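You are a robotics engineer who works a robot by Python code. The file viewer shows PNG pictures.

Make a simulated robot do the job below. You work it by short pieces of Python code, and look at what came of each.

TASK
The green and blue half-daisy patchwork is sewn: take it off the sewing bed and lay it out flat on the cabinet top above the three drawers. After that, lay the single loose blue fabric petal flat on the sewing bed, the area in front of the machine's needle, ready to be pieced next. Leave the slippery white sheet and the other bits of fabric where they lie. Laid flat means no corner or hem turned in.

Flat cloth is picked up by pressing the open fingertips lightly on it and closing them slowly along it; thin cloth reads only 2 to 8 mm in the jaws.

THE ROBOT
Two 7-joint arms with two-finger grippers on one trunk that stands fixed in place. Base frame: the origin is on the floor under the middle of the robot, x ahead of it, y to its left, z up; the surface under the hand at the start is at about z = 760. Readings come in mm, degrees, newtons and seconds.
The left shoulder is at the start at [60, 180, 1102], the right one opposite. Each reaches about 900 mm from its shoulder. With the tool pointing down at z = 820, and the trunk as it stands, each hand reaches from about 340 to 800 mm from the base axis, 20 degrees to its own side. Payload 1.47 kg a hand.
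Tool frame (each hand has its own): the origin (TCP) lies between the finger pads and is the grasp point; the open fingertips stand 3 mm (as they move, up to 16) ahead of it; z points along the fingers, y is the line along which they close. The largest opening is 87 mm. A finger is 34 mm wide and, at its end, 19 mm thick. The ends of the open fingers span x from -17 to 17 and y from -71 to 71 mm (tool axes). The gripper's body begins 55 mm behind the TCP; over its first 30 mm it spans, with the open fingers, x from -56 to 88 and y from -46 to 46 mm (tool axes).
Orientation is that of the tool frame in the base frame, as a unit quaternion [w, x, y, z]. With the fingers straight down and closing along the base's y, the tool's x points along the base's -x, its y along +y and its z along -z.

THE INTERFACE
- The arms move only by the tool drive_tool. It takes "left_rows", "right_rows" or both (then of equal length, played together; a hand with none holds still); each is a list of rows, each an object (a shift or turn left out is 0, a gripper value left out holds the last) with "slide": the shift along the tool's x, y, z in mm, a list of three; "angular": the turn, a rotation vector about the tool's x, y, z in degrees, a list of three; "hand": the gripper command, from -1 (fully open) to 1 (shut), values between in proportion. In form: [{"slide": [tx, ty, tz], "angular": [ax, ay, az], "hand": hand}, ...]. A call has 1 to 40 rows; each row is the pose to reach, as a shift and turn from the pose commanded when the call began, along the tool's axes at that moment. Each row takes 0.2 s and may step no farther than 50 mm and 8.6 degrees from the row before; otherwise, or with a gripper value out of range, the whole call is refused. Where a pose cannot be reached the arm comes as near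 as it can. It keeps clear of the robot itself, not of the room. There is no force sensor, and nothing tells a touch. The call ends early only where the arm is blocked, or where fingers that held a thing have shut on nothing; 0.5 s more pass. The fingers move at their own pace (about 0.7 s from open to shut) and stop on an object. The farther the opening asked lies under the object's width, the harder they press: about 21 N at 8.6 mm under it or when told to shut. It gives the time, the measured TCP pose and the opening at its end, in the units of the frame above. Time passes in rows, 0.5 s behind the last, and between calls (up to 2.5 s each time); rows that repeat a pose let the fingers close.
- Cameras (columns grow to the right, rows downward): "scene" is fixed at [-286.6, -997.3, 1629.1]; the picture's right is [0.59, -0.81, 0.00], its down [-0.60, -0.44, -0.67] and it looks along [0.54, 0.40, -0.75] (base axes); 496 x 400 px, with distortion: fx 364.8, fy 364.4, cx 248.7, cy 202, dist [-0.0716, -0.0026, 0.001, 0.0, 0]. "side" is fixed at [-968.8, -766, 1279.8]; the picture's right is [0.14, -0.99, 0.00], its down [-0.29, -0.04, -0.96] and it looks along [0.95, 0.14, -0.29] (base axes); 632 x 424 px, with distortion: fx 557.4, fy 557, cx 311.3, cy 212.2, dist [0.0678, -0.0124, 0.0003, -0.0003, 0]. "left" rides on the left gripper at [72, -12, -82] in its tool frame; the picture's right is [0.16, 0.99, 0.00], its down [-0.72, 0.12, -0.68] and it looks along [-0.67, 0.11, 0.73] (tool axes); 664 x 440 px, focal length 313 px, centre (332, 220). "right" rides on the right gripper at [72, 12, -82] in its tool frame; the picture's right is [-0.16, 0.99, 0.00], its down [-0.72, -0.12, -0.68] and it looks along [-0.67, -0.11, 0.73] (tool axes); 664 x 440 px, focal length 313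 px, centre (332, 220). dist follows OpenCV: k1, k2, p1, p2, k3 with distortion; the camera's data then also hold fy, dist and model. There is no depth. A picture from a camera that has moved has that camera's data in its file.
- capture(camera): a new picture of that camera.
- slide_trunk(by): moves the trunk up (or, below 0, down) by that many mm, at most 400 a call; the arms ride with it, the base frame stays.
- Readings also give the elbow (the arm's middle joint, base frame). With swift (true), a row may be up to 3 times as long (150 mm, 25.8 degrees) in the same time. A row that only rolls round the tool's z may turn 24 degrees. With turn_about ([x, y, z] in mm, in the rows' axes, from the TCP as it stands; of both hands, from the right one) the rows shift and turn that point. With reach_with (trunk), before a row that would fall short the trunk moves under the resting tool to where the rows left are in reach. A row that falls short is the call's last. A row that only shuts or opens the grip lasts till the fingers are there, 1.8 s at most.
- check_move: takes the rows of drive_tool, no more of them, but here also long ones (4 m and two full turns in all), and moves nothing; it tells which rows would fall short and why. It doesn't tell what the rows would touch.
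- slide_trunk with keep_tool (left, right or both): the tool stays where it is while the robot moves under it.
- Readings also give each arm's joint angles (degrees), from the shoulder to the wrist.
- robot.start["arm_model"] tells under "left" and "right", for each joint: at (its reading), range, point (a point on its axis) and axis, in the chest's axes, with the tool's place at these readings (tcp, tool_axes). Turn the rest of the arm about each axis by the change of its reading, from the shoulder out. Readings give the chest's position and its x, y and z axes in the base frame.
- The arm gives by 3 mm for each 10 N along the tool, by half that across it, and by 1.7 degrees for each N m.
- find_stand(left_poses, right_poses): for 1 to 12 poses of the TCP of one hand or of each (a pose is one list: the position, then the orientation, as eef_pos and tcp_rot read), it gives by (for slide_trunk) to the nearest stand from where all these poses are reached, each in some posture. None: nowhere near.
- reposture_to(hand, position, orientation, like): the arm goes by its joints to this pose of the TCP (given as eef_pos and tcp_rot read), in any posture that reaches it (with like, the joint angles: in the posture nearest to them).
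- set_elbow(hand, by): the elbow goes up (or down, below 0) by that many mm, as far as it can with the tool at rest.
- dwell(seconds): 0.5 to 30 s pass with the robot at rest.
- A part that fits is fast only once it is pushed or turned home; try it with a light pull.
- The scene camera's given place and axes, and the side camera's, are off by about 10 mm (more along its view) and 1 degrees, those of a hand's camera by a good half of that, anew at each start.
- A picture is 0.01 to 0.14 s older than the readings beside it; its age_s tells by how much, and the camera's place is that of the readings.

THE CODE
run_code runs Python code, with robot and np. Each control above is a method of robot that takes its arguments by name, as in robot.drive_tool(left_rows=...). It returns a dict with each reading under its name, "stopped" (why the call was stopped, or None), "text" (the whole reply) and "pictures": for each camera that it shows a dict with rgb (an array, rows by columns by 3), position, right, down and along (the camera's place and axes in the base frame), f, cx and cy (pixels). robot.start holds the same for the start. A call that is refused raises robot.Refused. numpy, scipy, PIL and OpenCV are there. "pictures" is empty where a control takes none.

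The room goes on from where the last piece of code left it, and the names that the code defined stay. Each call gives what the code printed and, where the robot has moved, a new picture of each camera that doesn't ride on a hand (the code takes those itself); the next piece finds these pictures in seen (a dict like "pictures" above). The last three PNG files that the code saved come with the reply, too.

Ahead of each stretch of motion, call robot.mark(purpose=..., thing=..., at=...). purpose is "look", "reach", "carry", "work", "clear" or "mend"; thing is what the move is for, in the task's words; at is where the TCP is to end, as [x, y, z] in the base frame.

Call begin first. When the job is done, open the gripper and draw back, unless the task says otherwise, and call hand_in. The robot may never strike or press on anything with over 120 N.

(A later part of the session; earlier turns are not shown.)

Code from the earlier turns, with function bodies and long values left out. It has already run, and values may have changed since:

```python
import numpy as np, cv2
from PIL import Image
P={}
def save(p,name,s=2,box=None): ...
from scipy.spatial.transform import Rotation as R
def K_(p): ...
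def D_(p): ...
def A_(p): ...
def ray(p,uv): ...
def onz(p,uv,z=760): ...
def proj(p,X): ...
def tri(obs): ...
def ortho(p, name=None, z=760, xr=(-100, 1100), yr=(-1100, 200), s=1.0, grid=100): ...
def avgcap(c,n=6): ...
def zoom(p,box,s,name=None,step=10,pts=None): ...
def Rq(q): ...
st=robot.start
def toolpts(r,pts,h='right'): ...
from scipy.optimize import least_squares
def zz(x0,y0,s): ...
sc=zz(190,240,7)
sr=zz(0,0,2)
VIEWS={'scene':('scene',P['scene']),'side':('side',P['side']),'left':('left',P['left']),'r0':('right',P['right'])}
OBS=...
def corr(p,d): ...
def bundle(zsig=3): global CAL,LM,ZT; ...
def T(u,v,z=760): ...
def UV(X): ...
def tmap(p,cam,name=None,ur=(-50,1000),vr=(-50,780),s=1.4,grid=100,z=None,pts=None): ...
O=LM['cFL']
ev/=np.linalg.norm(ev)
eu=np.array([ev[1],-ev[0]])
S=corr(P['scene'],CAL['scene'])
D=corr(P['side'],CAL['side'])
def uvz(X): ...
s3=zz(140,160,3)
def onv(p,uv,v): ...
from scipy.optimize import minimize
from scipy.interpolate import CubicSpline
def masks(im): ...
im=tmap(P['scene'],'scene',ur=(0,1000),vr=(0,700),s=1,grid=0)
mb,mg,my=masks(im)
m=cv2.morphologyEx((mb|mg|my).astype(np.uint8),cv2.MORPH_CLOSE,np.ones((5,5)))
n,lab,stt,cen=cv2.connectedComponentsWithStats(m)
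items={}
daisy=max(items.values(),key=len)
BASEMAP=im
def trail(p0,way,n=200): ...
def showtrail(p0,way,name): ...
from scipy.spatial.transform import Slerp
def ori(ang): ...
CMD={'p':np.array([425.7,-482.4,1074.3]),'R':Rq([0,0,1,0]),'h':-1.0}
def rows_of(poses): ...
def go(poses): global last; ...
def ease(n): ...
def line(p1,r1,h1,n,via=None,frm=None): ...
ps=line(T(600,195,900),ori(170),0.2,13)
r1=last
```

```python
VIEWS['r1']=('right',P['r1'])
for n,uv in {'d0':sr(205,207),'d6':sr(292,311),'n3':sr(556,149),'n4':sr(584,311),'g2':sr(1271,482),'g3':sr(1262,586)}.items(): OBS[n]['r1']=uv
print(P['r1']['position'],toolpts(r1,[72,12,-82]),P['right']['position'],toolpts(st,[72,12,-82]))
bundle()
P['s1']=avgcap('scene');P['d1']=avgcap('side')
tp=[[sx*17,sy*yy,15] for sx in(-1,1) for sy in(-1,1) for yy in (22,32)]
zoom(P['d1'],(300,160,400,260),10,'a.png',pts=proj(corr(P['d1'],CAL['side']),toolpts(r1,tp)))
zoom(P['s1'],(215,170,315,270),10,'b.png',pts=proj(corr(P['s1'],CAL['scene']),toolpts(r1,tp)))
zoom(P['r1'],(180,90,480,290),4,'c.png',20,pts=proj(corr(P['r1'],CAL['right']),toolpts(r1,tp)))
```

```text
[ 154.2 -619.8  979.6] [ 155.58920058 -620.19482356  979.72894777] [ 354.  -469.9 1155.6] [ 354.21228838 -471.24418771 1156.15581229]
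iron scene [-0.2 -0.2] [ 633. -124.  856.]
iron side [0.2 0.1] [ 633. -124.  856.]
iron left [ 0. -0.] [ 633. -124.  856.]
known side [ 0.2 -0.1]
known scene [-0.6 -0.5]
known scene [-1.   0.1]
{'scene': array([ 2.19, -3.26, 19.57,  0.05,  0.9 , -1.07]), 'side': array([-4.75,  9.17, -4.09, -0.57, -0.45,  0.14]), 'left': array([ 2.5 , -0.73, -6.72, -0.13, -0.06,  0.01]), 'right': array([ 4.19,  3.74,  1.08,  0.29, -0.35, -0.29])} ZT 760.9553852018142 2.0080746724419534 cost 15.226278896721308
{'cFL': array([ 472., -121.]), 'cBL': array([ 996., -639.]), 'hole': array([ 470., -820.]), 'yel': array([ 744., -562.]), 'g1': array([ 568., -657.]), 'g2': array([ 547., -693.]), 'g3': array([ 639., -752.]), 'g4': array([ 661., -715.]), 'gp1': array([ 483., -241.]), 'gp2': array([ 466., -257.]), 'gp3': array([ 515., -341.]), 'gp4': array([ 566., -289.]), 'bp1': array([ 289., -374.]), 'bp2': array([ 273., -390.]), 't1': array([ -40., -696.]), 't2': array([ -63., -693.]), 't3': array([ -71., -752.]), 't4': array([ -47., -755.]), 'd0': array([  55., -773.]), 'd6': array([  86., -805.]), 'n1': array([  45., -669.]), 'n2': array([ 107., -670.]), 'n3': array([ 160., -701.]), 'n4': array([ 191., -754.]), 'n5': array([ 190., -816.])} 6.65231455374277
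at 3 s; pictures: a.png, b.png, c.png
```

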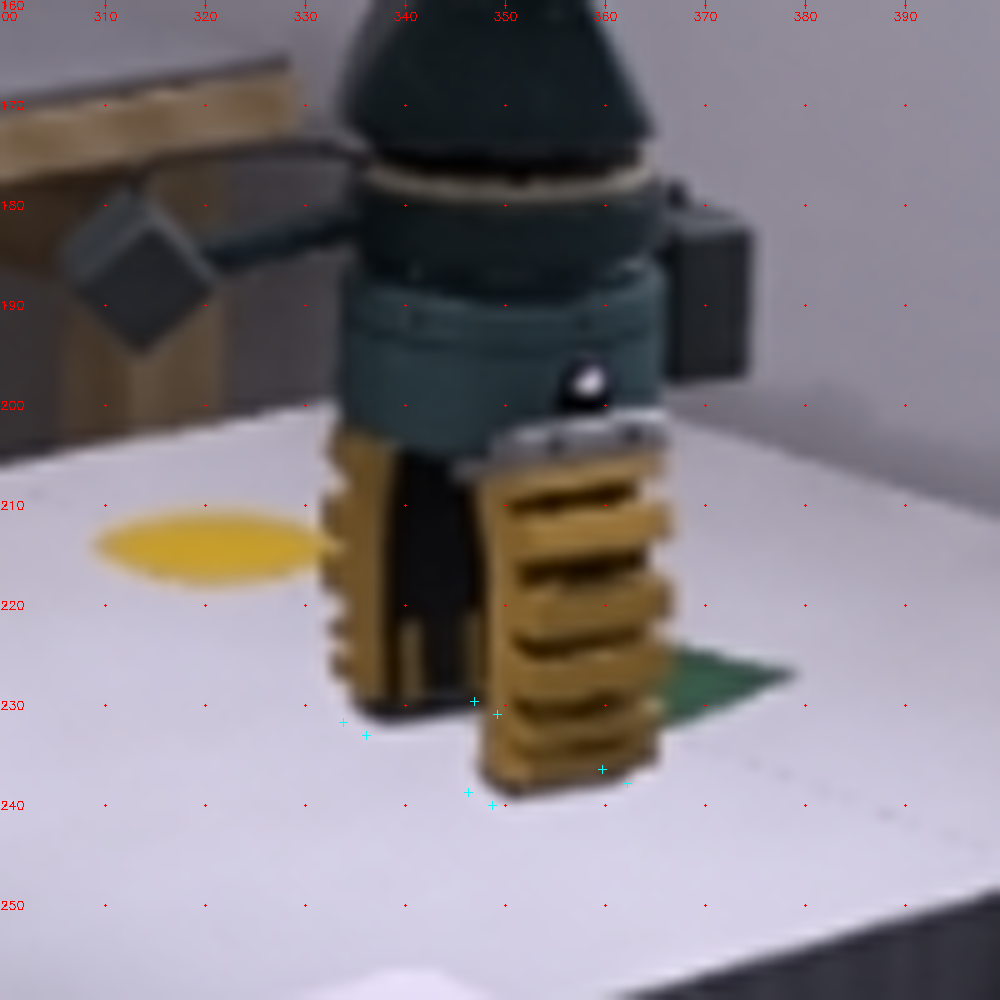

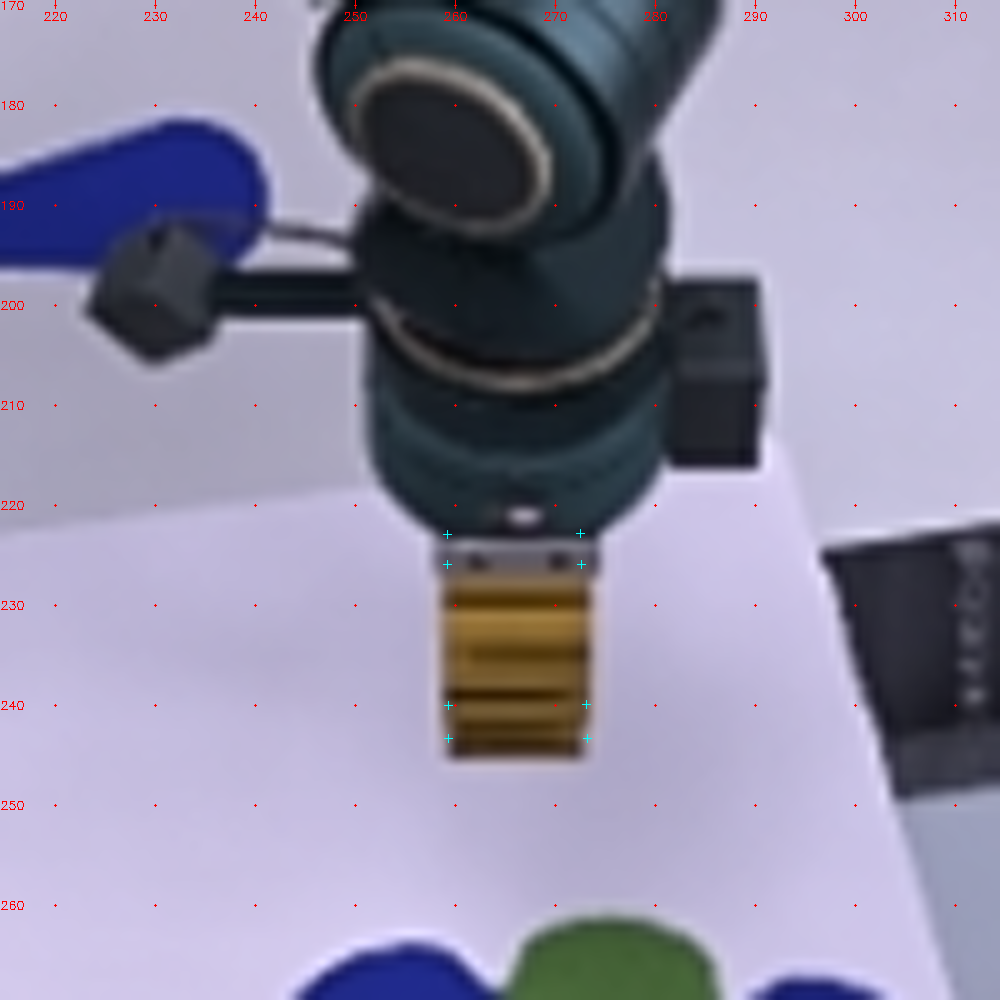

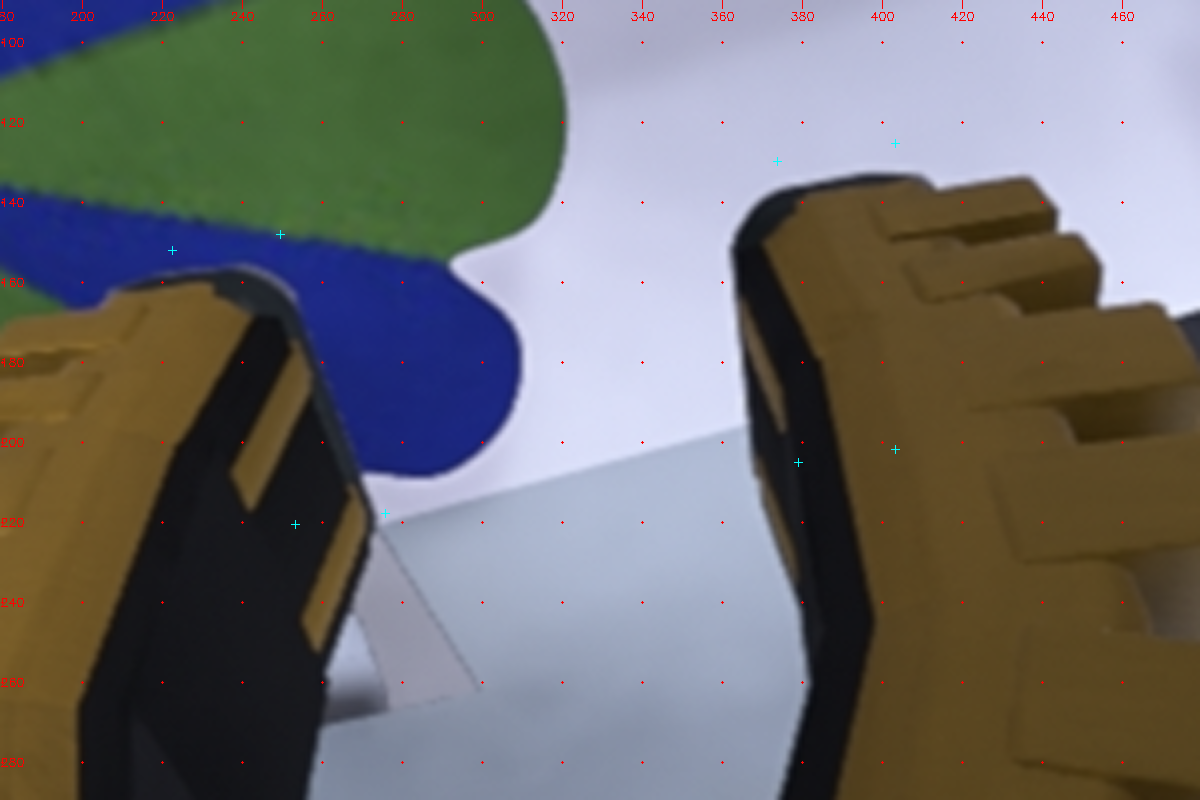

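```python
C0=UV((LM['d0']+LM['d6'])/2)[0];mid=UV((LM['n3']+LM['n4'])/2)[0];dirn=(mid-C0)/np.linalg.norm(mid-C0)
a0=np.degrees(np.arctan2(dirn[1],dirn[0]));G=C0+106*dirn;print(C0,a0,G)
go(line(T(*G,791),ori(a0),0.2,8,via=[T(*G,850)]))
P['r2']=avgcap('right',4);r2=last
zoom(P['r2'],(0,0,664,440),2,'a.png',50)
tmap(P['r2'],'right','b.png',ur=(560,800),vr=(130,340),s=4,grid=20,z=763,pts=[G])
tmap(P['r1'],'right','c.png',ur=(560,800),vr=(130,340),s=4,grid=20,z=763,pts=[G])
```

```text
[754.93934108 184.59297058] 165.1976165849287 [652.45718835 211.67448404]
stopped None clock 5.2 cmd [ 162.1 -735.3  791. ] read [163.7, -736.9, 792.0] uv [652.5 213.9] rot err [ 0.11  0.2  -0.26] w 37.6 q [70.7, 43.8, -13.9, 81.6, 10.0, 36.1, -27.2] chest [28.9, 0.2, 1101.6]
at 5 s; pictures: scene, side, a.png, b.png, c.png
```

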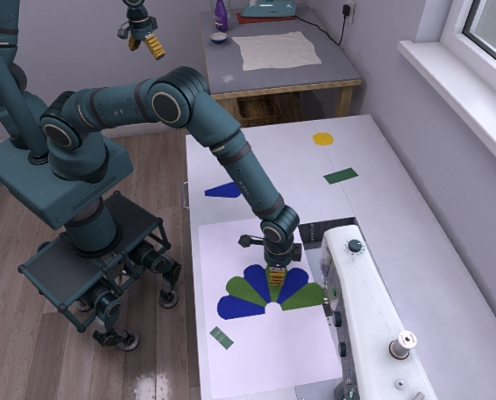

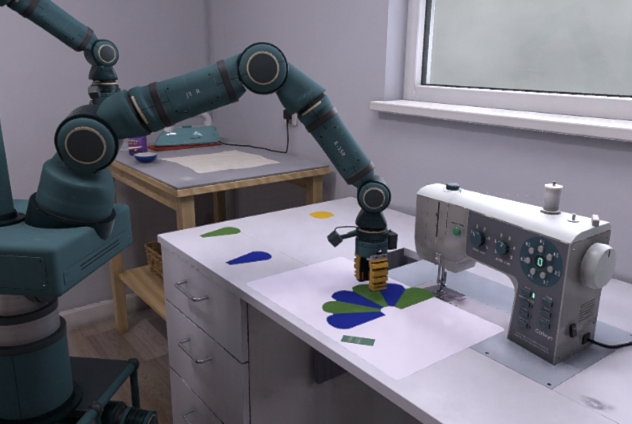

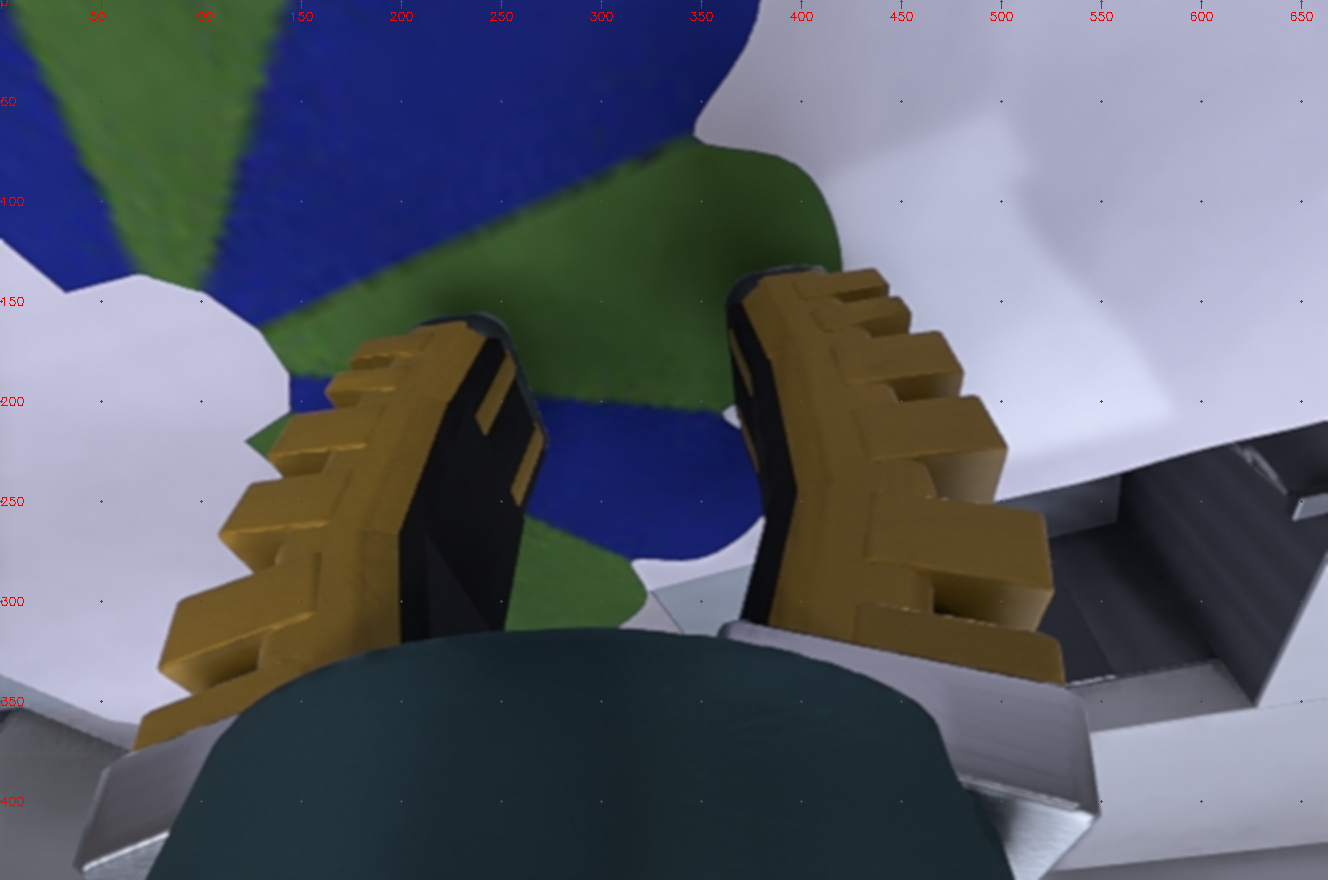

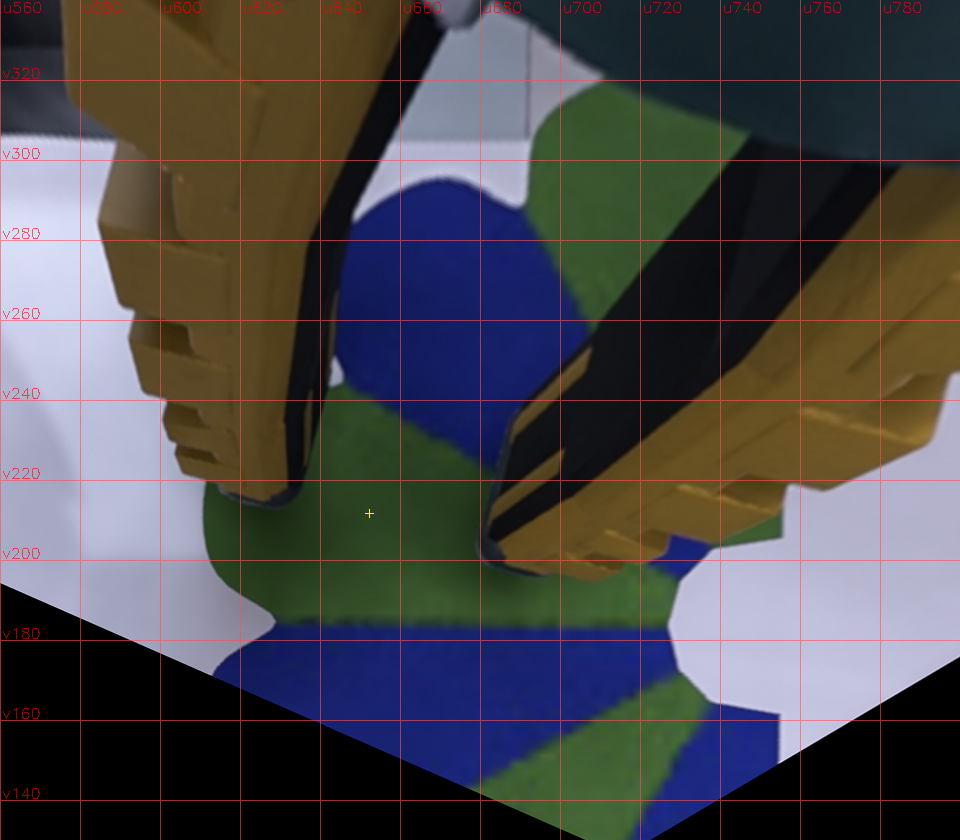

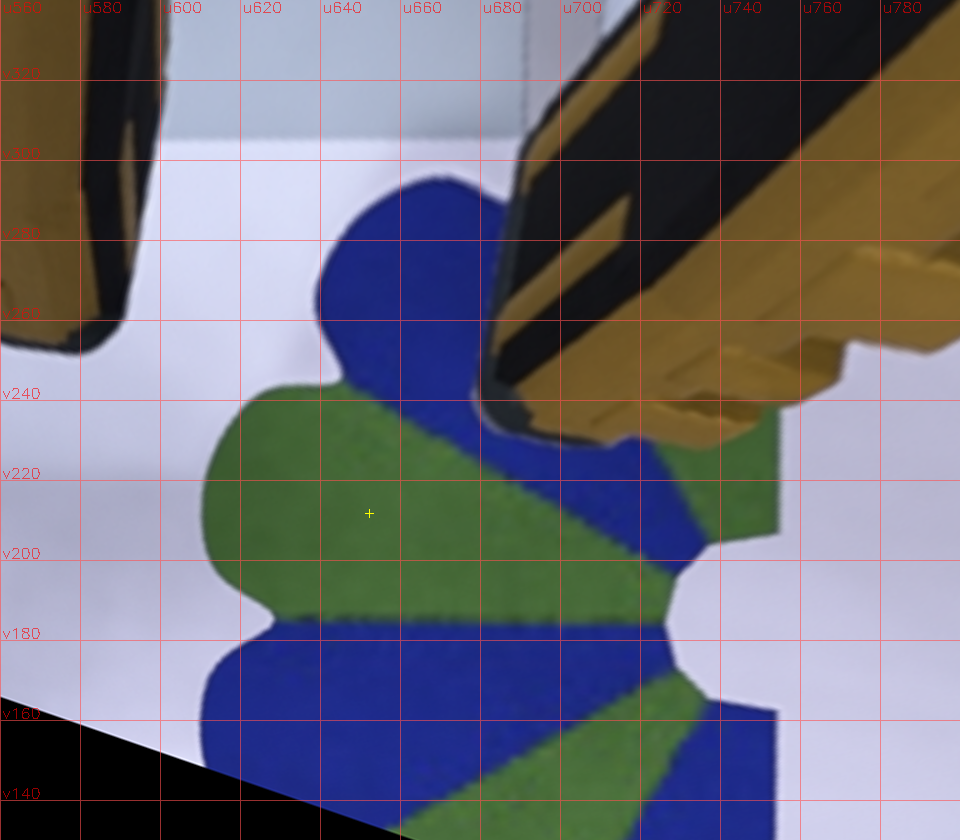

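```python
go(line(T(*G,776.5),ori(a0),0.2,4))
P['r3']=avgcap('right',4);r3=last
from scipy.ndimage import map_coordinates,gaussian_filter
def fingermask(p):
    f=p['rgb'].astype(int);m=((f[...,0]-f[...,2]>30)&(f[...,0]>f[...,1]+5))|(f.max(2)<42)
    m=cv2.dilate(m.astype(np.uint8),np.ones((31,31)));m[300:]=1;return m>0
def relshift(pa,pb,z,ur,vr,guess,refmask=None):
    # translation of the camera from picture a to b over a plane at z
    qa=corr(pa,CAL['right'])
    U,V=np.meshgrid(np.arange(*ur,.7),np.arange(*vr,.7));XY=O+U.reshape(-1,1)*eu+V.reshape(-1,1)*ev;X=np.c_[XY,np.full(len(XY),z)]
    def feat(p):
        f=p['rgb'].astype(float)+5;f=f/f.sum(2,keepdims=True);return [gaussian_filter(f[...,i],1.5) for i in (1,2)]
    Fa,Fb=feat(pa),feat(pb);ua=proj(qa,X);ub=proj(qa,X-guess)
    ok=np.ones(len(X),bool)
    for u,p in((ua,pa),(ub,pb)):
        ok&=(u[:,0]>10)&(u[:,0]<654)&(u[:,1]>10)&(u[:,1]<430)
        ok&=~fingermask(p)[u[:,1].clip(0,439).astype(int),u[:,0].clip(0,663).astype(int)]
    X=X[ok];ua=ua[ok];A=np.concatenate([map_coordinates(f,ua[:,::-1].T,order=1) for f in Fa])
    def res(t):
        u=proj(corr(qa,np.r_[0,0,0,t[3:]]),X-t[:3]);return np.r_[np.concatenate([map_coordinates(f,u[:,::-1].T,order=1,mode='nearest') for f in Fb])-A,t[3:]*.05]
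    s=least_squares(res,np.r_[guess,0,0,0]+1e-3,diff_step=None,x_scale=[1,1,1,.3,.3,.3]);return s.x.round(2),s.cost
print(relshift(P['r2'],P['r3'],763,(600,770),(120,310),np.array([0,0,-13.])))
zoom(P['r3'],(0,0,664,440),2,'a.png',50)
```

```text
stopped None clock 6.8 cmd [ 162.1 -735.3  776.5] read [164.0, -736.3, 777.3] uv [651.8 213.7] rot err [0.06 0.1  0.06] w 37.1 q [71.2, 45.5, -13.6, 81.0, 10.4, 35.1, -27.3] chest [28.8, 0.4, 1101.6]
(array([-8.200e-01,  7.800e-01, -1.405e+01, -1.000e-02,  1.000e-02,
       -1.000e-02]), np.float64(0.07501468901171865))
at 7 s; pictures: scene, side, a.png
```

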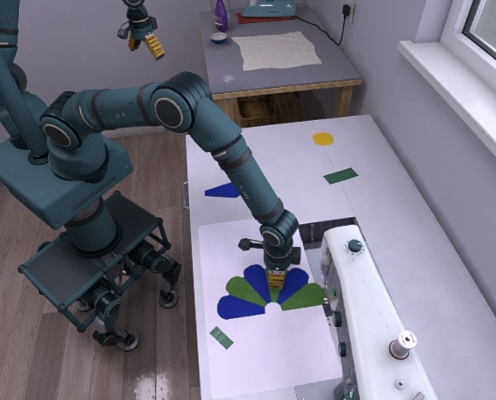

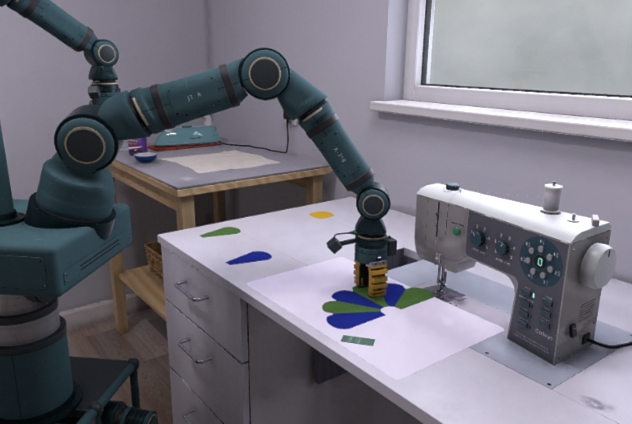

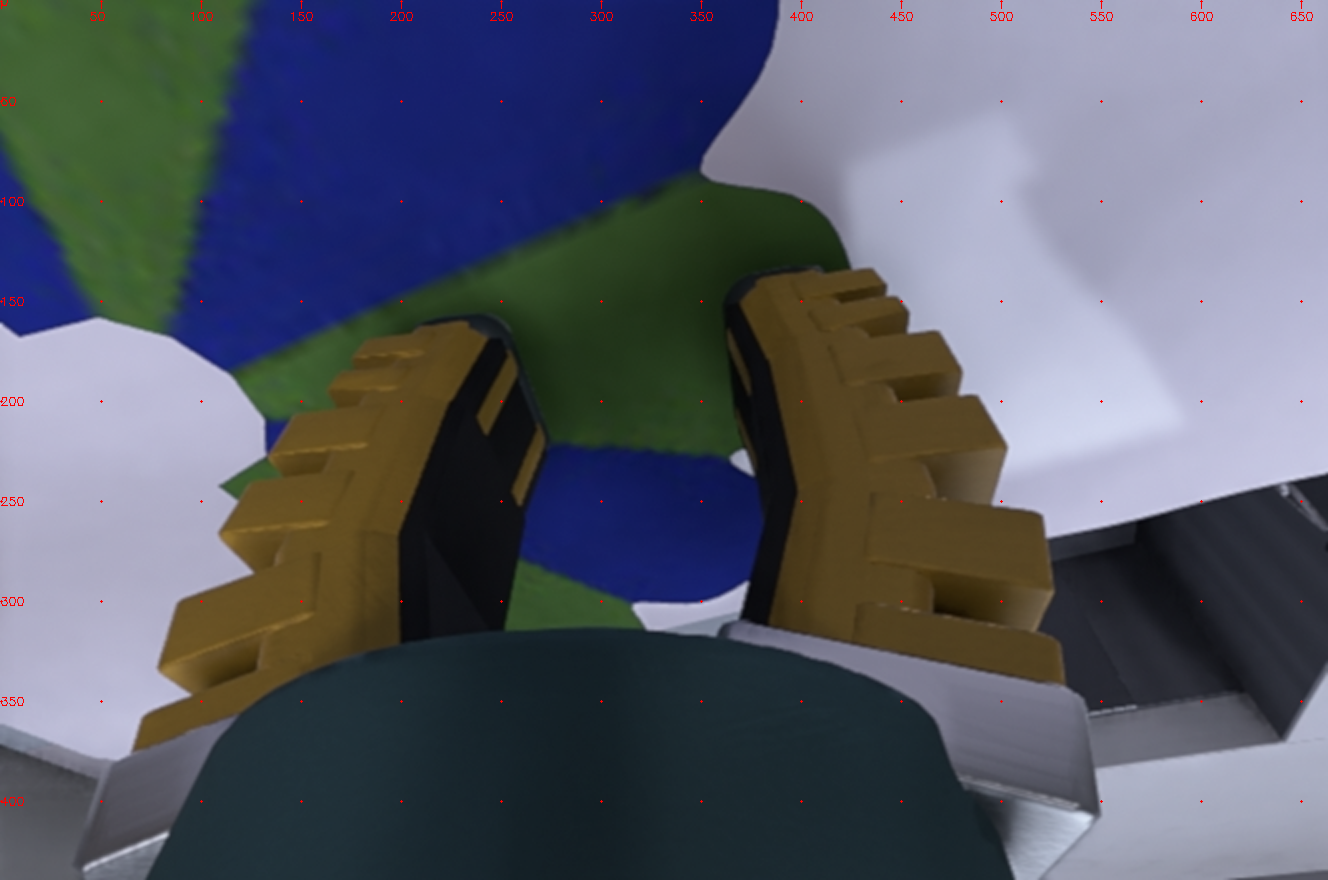

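```python
ps=[(T(*G,775.3),ori(a0),0.2)]+[(T(*G,775.3-0.05*i),ori(a0),h) for i,h in enumerate(np.linspace(0.3,1,8),1)]
ps.append(ps[-1])
go(ps)
P['r4']=avgcap('right',4);r4=last
zoom(P['r4'],(0,0,664,440),2,'a.png',50)
zoom(avgcap('side'),(300,220,460,350),8,'b.png')
zoom(avgcap('scene'),(200,220,350,340),8,'c.png')
```

```text
stopped None clock 15.3 cmd [ 162.1 -735.3  774.9] read [162.6, -734.5, 776.1] uv [651.5 211.4] rot err [-0.1   0.06 -0.1 ] w 7.0 q [71.3, 45.5, -13.5, 81.2, 10.4, 34.6, -27.4] chest [28.9, 0.4, 1101.6]
at 15 s; pictures: scene, side, a.png, b.png, c.png
```

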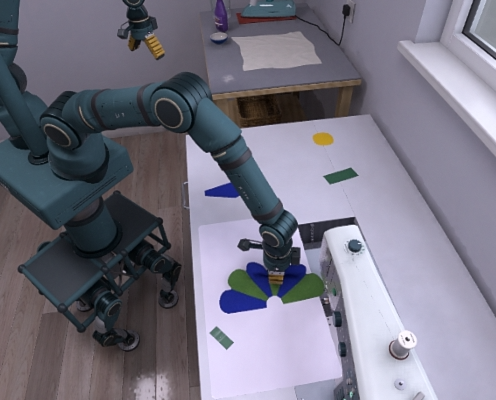

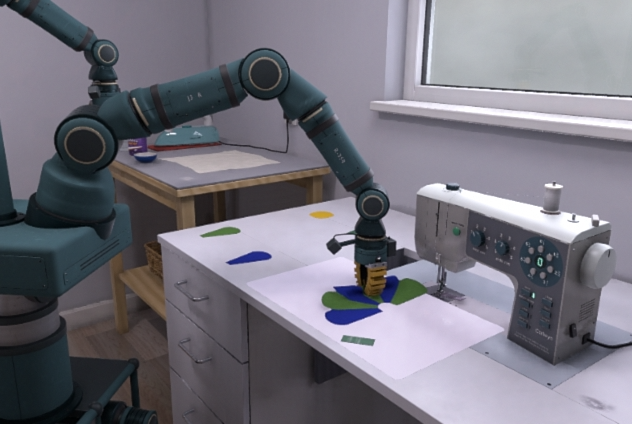

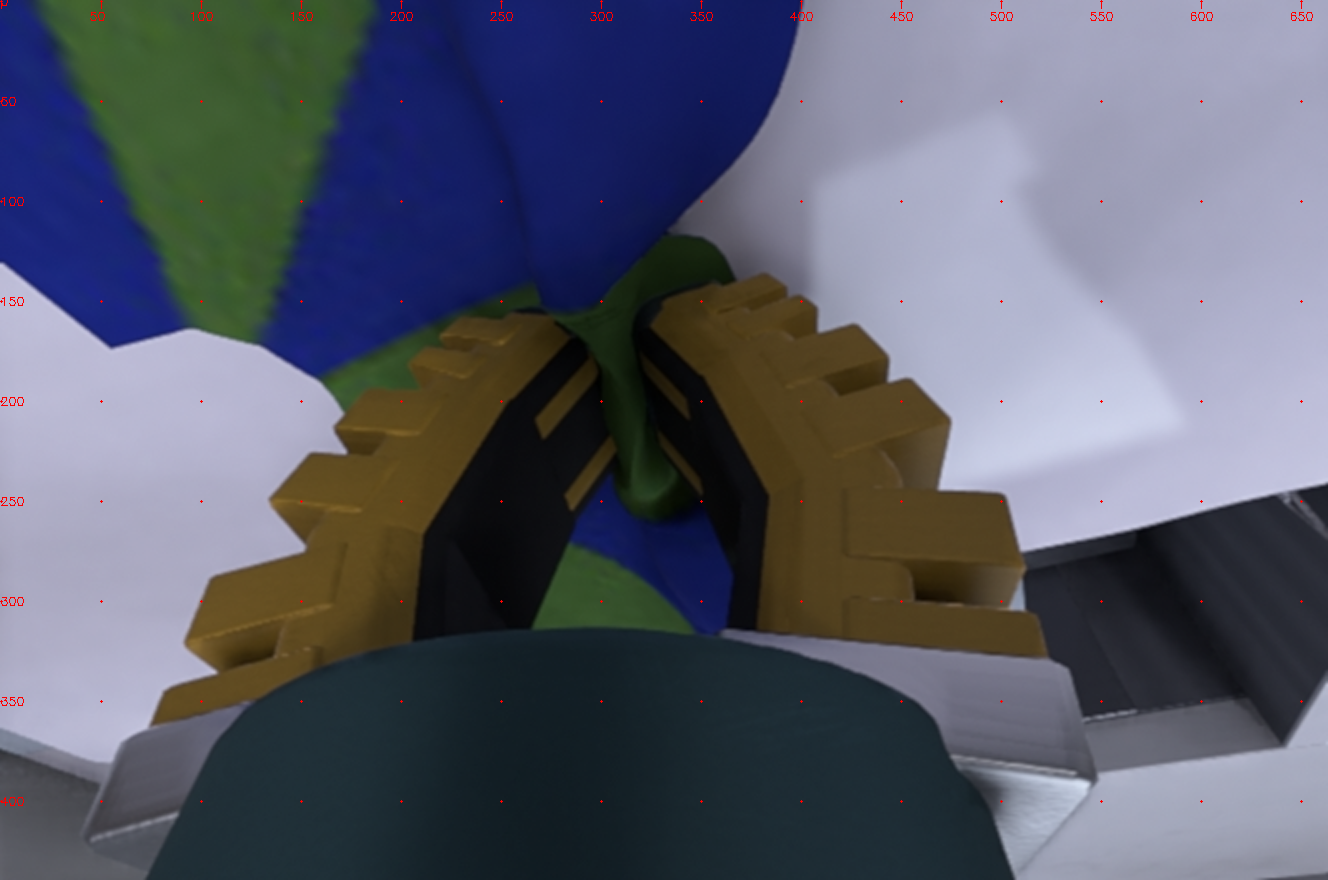

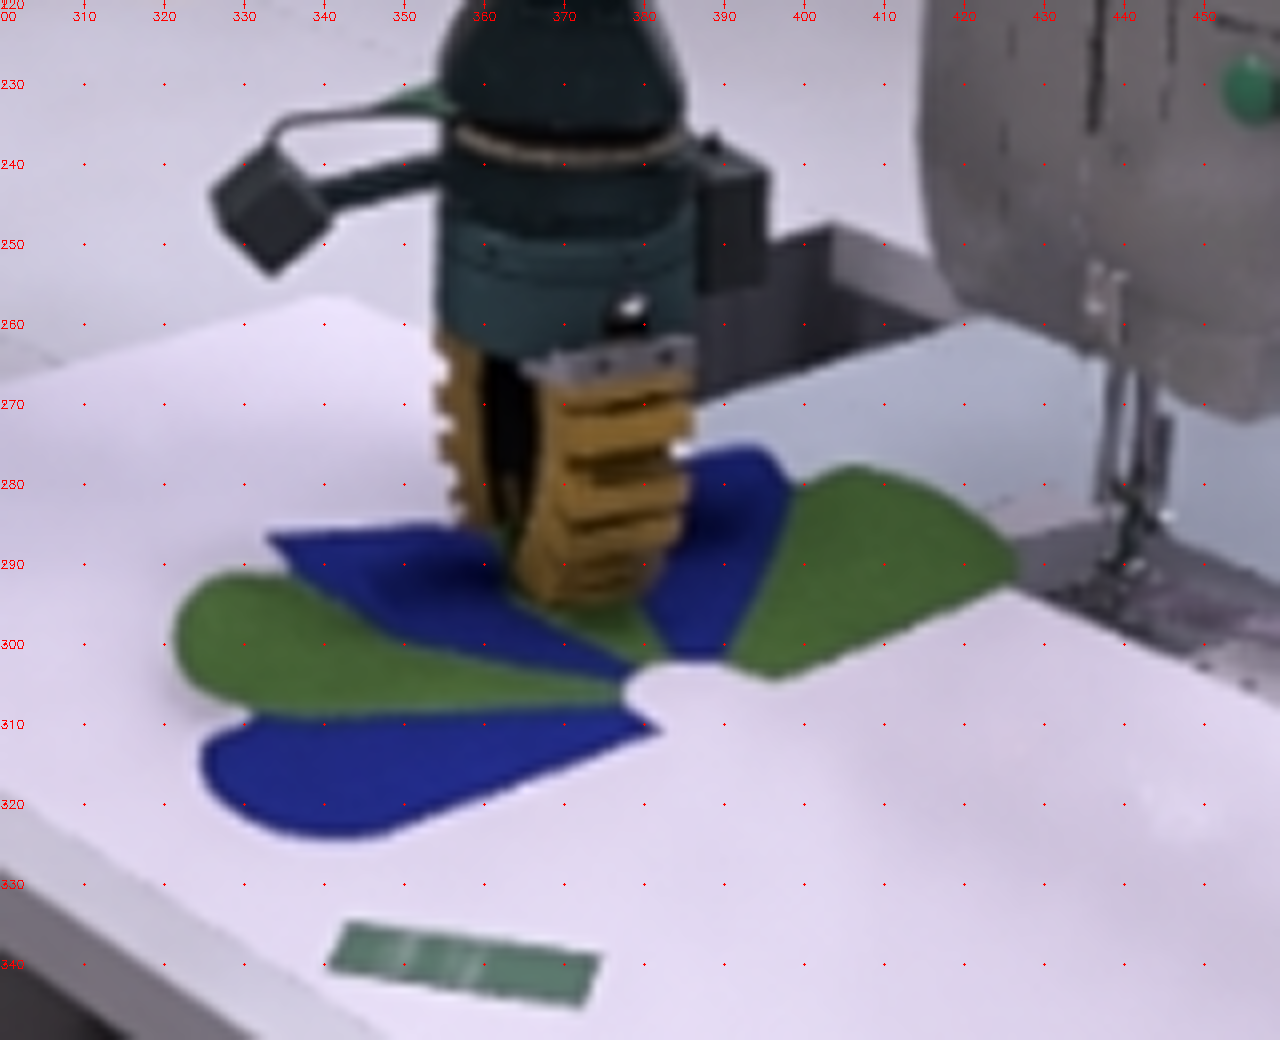

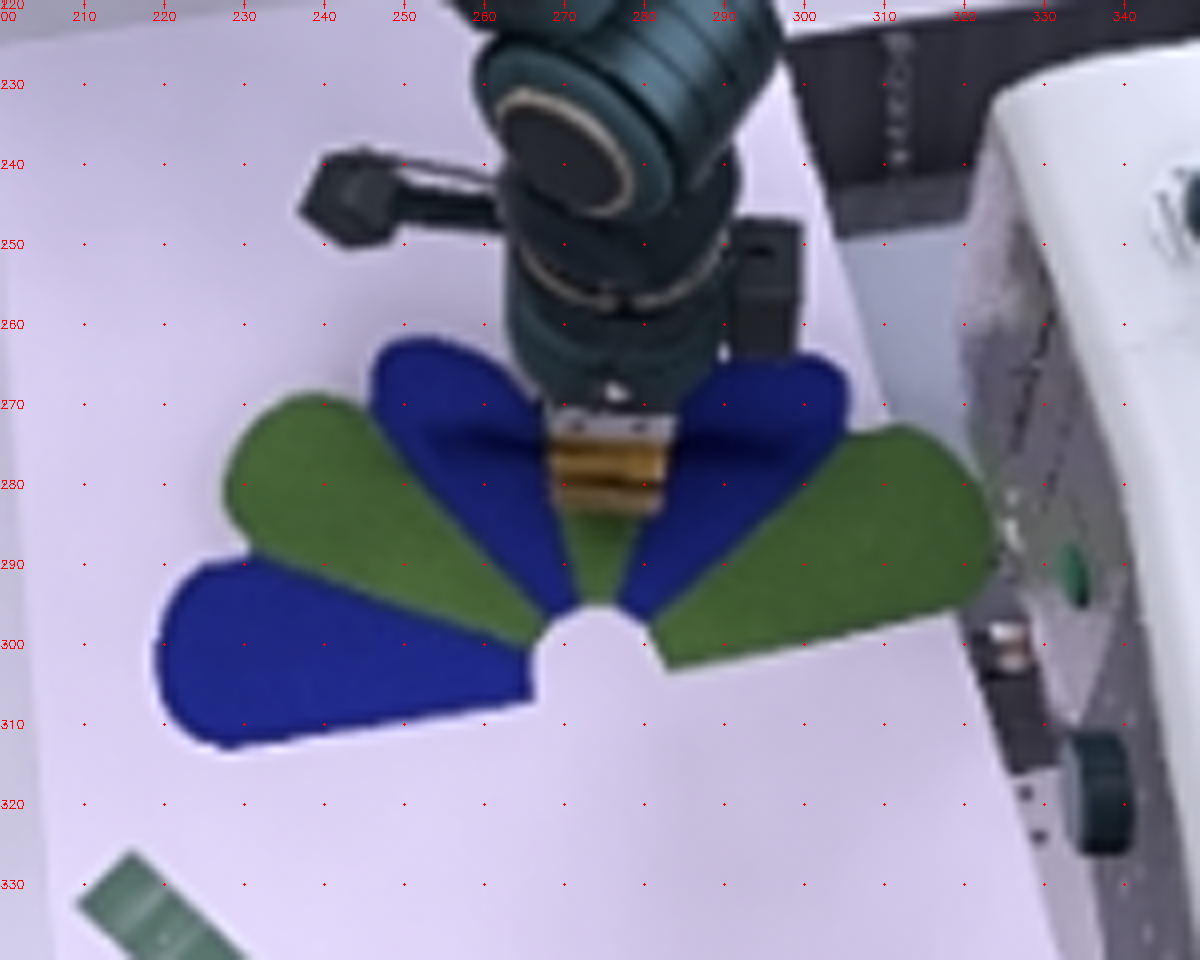

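```python
def plan(way,ths,n):
    W=np.array(way,float);t=np.r_[0,np.cumsum(np.linalg.norm(np.diff(W,axis=0),axis=1))]
    from scipy.interpolate import PchipInterpolator
    return CubicSpline(t,W,bc_type='natural'),PchipInterpolator(t,ths),t[-1]
way=[G,(545,196),(430,236),(320,300),(195,332)];ths=[0,26,32,35,45]
pf,tf,L=plan(way,ths,0)
im=BASEMAP.copy();sw=np.zeros(im.shape[:2],np.uint8)
body=daisy-np.array([3,0])-G
rel=body+np.clip(-(body@dirn),-18,18)[:,None]*dirn
for k,s_ in enumerate(np.linspace(0,L,100)):
    p=pf(s_);th=np.radians(tf(s_));c,s=np.cos(th),np.sin(th);r=(body if k==99 else rel)@np.array([[c,s],[-s,c]])+p
    mm=np.zeros_like(sw);mm[np.clip(700-r[:,1],0,699).astype(int),r[:,0].astype(int)]=1;mm=cv2.morphologyEx(mm,cv2.MORPH_CLOSE,np.ones((3,3)));sw|=mm
    if k%33==0 and k: cv2.drawContours(im,cv2.findContours(mm,0,1)[0],-1,(0,0,0),1)
    cv2.circle(im,(int(p[0]),int(700-p[1])),1,(255,0,0),-1)
im[sw>0]=(im[sw>0]*.75+np.array([60,60,0])).clip(0,255);Image.fromarray(im).save('a.png');print(L,r.mean(0))
```

```text
486.64683488035666 [242.23069893 341.6954288 ]
at 15 s; pictures: a.png
```

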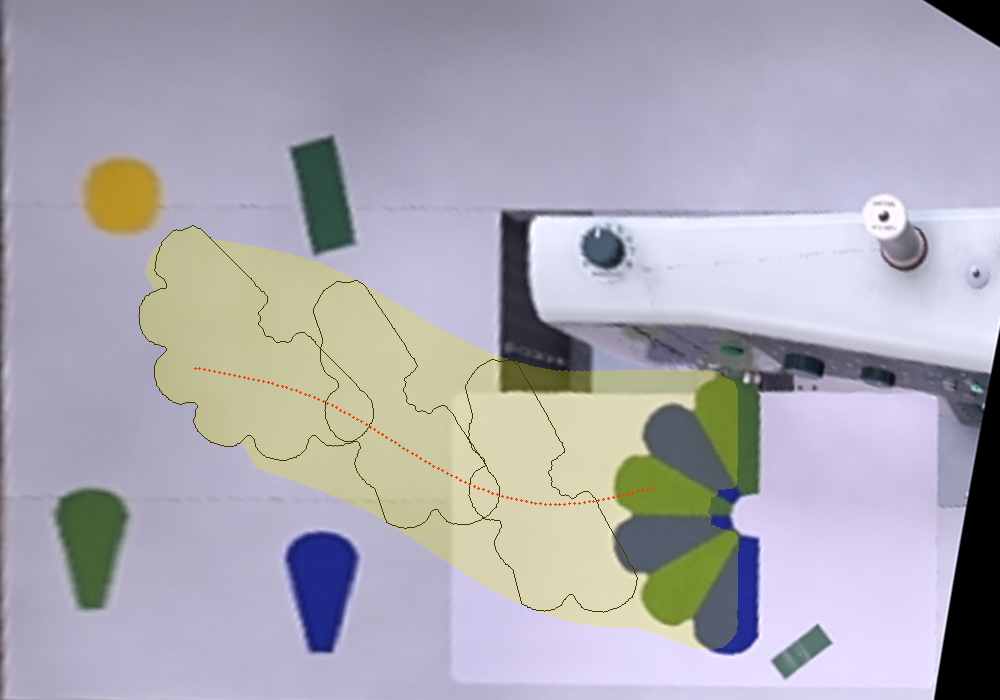

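```python
way=[G,(545,182),(430,213),(320,278),(200,308)];ths=[0,27,34,37,46]
pf,tf,L=plan(way,ths,0)
robot.mark(purpose='carry',thing='green and blue half-daisy patchwork',at=[float(x) for x in T(200,308,776)])
ps=[(T(*G,780),ori(a0),1)]
for s_ in ease(9)*125:
    ps.append((T(*pf(s_),783+9*min(1,s_/40)),ori(a0+tf(s_)),1))
go(ps)
P['r5']=avgcap('right',4)
zoom(P['r5'],(0,0,664,440),2,'a.png',50)
zoom(avgcap('side'),(240,200,440,340),7,'b.png')
tmap(avgcap('scene'),'scene','c.png')
```

```text
stopped None clock 17.8 cmd [ 225.9 -628.6  792. ] read [225.5, -628.7, 792.8] uv [532.1 181.9] rot err [-0.14 -0.08  0.11] w 7.0 q [61.5, 36.2, -11.5, 103.5, -0.1, 22.0, -38.4] chest [28.9, 0.2, 1101.6]
at 18 s; pictures: scene, side, a.png, b.png, c.png
```

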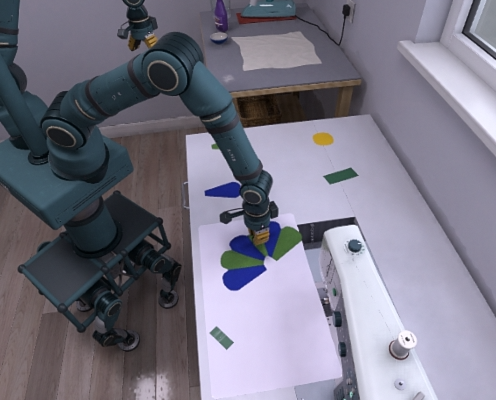

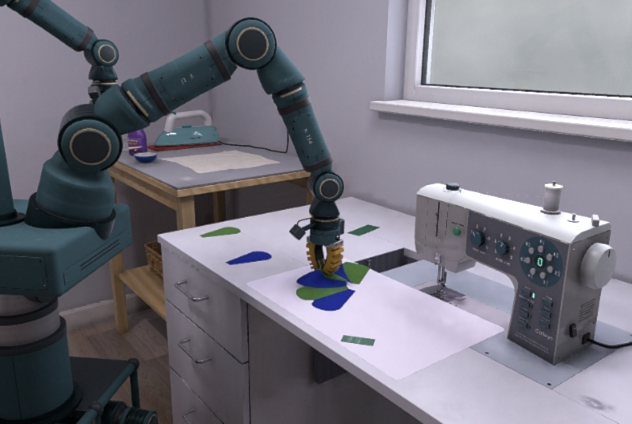

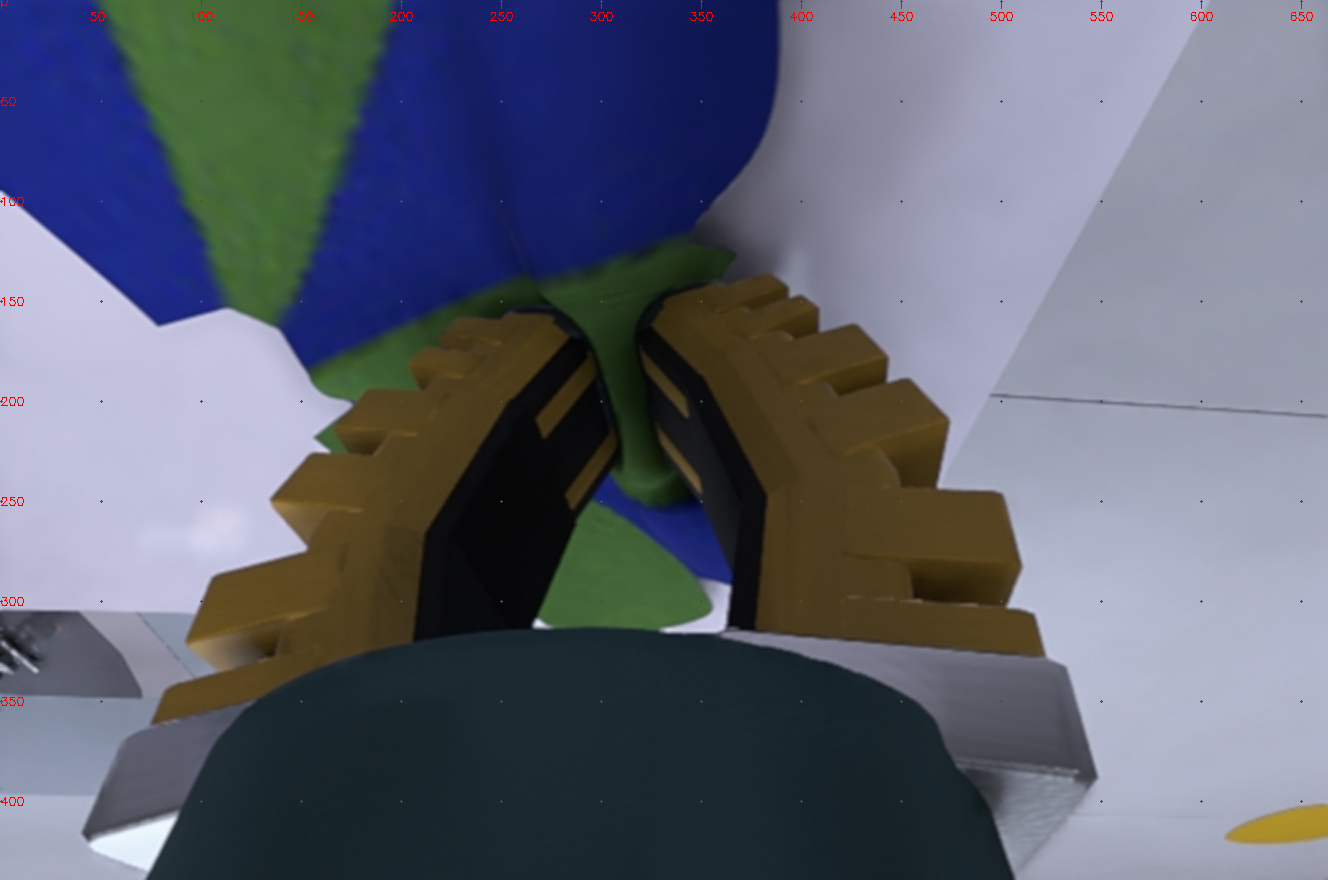

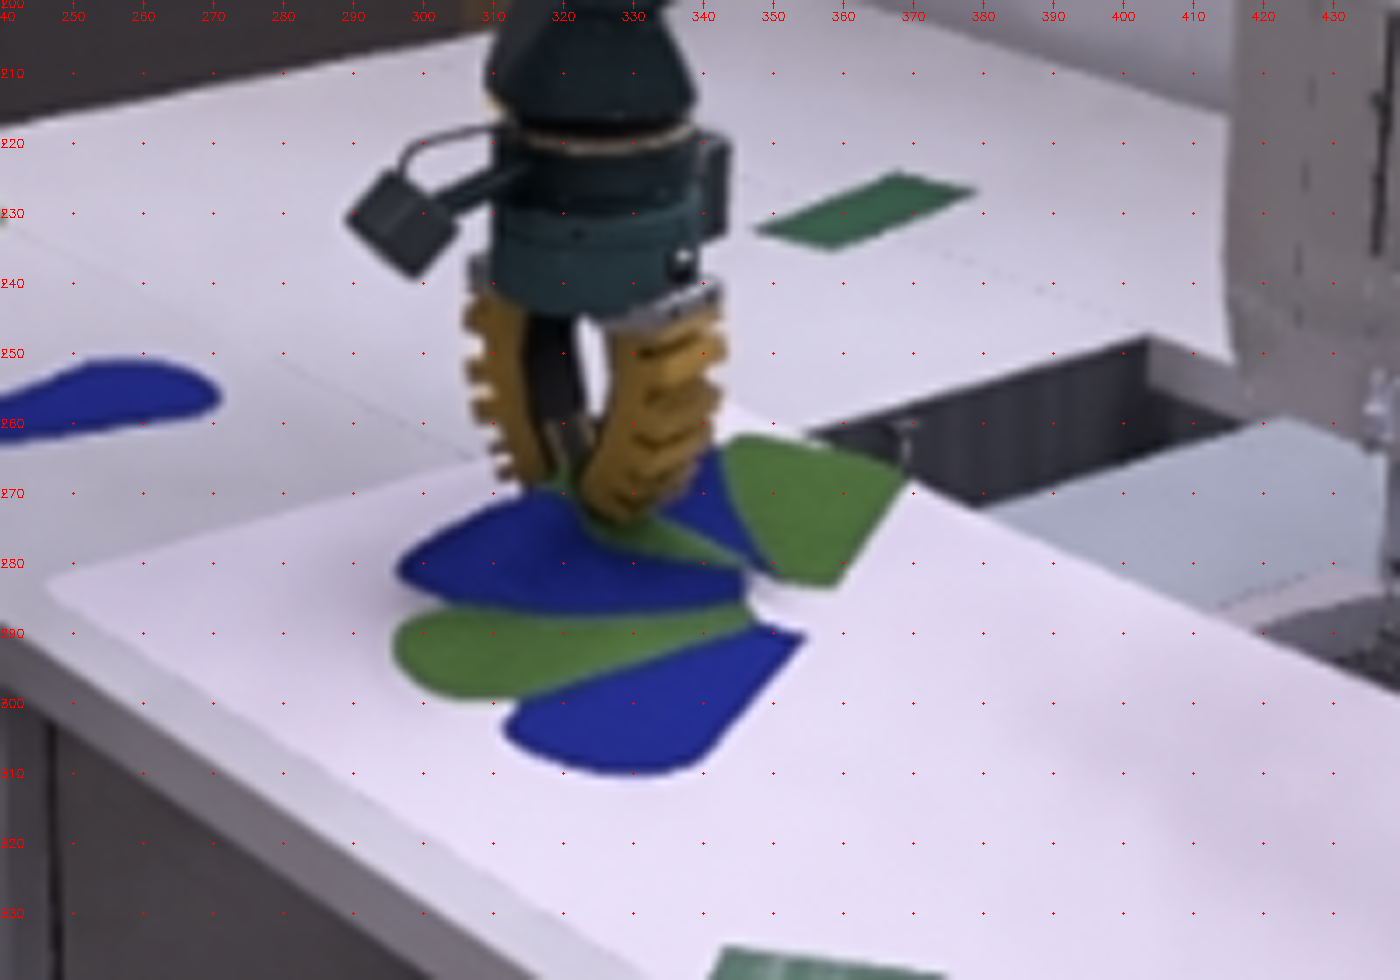

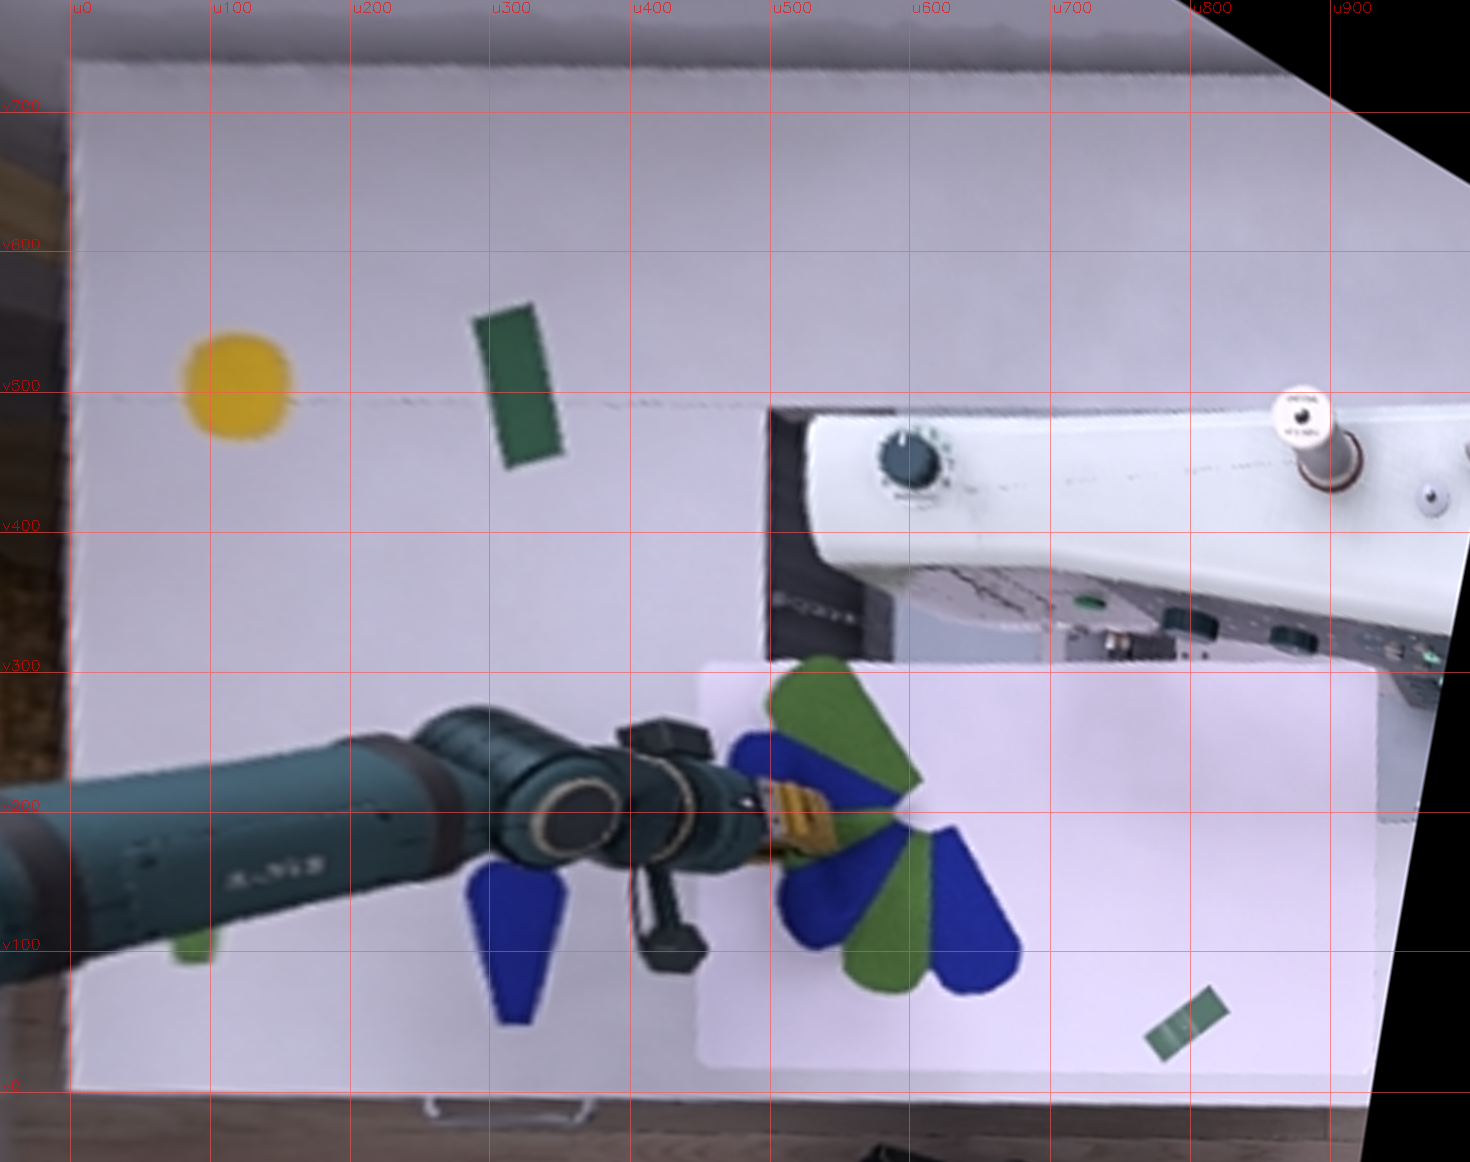

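```python
def bright(p,g=0.55):
    q=dict(p);q['rgb']=(255*(p['rgb']/255.)**g).astype(np.uint8);return q
a=zoom(bright(P['r4']),(240,60,420,280),4,None,20);b=zoom(bright(avgcap('right',8)),(240,60,420,280),4,None,20)
Image.fromarray(np.hstack([a,b])).save('a.png')
```

```text
at 18 s; pictures: a.png
```

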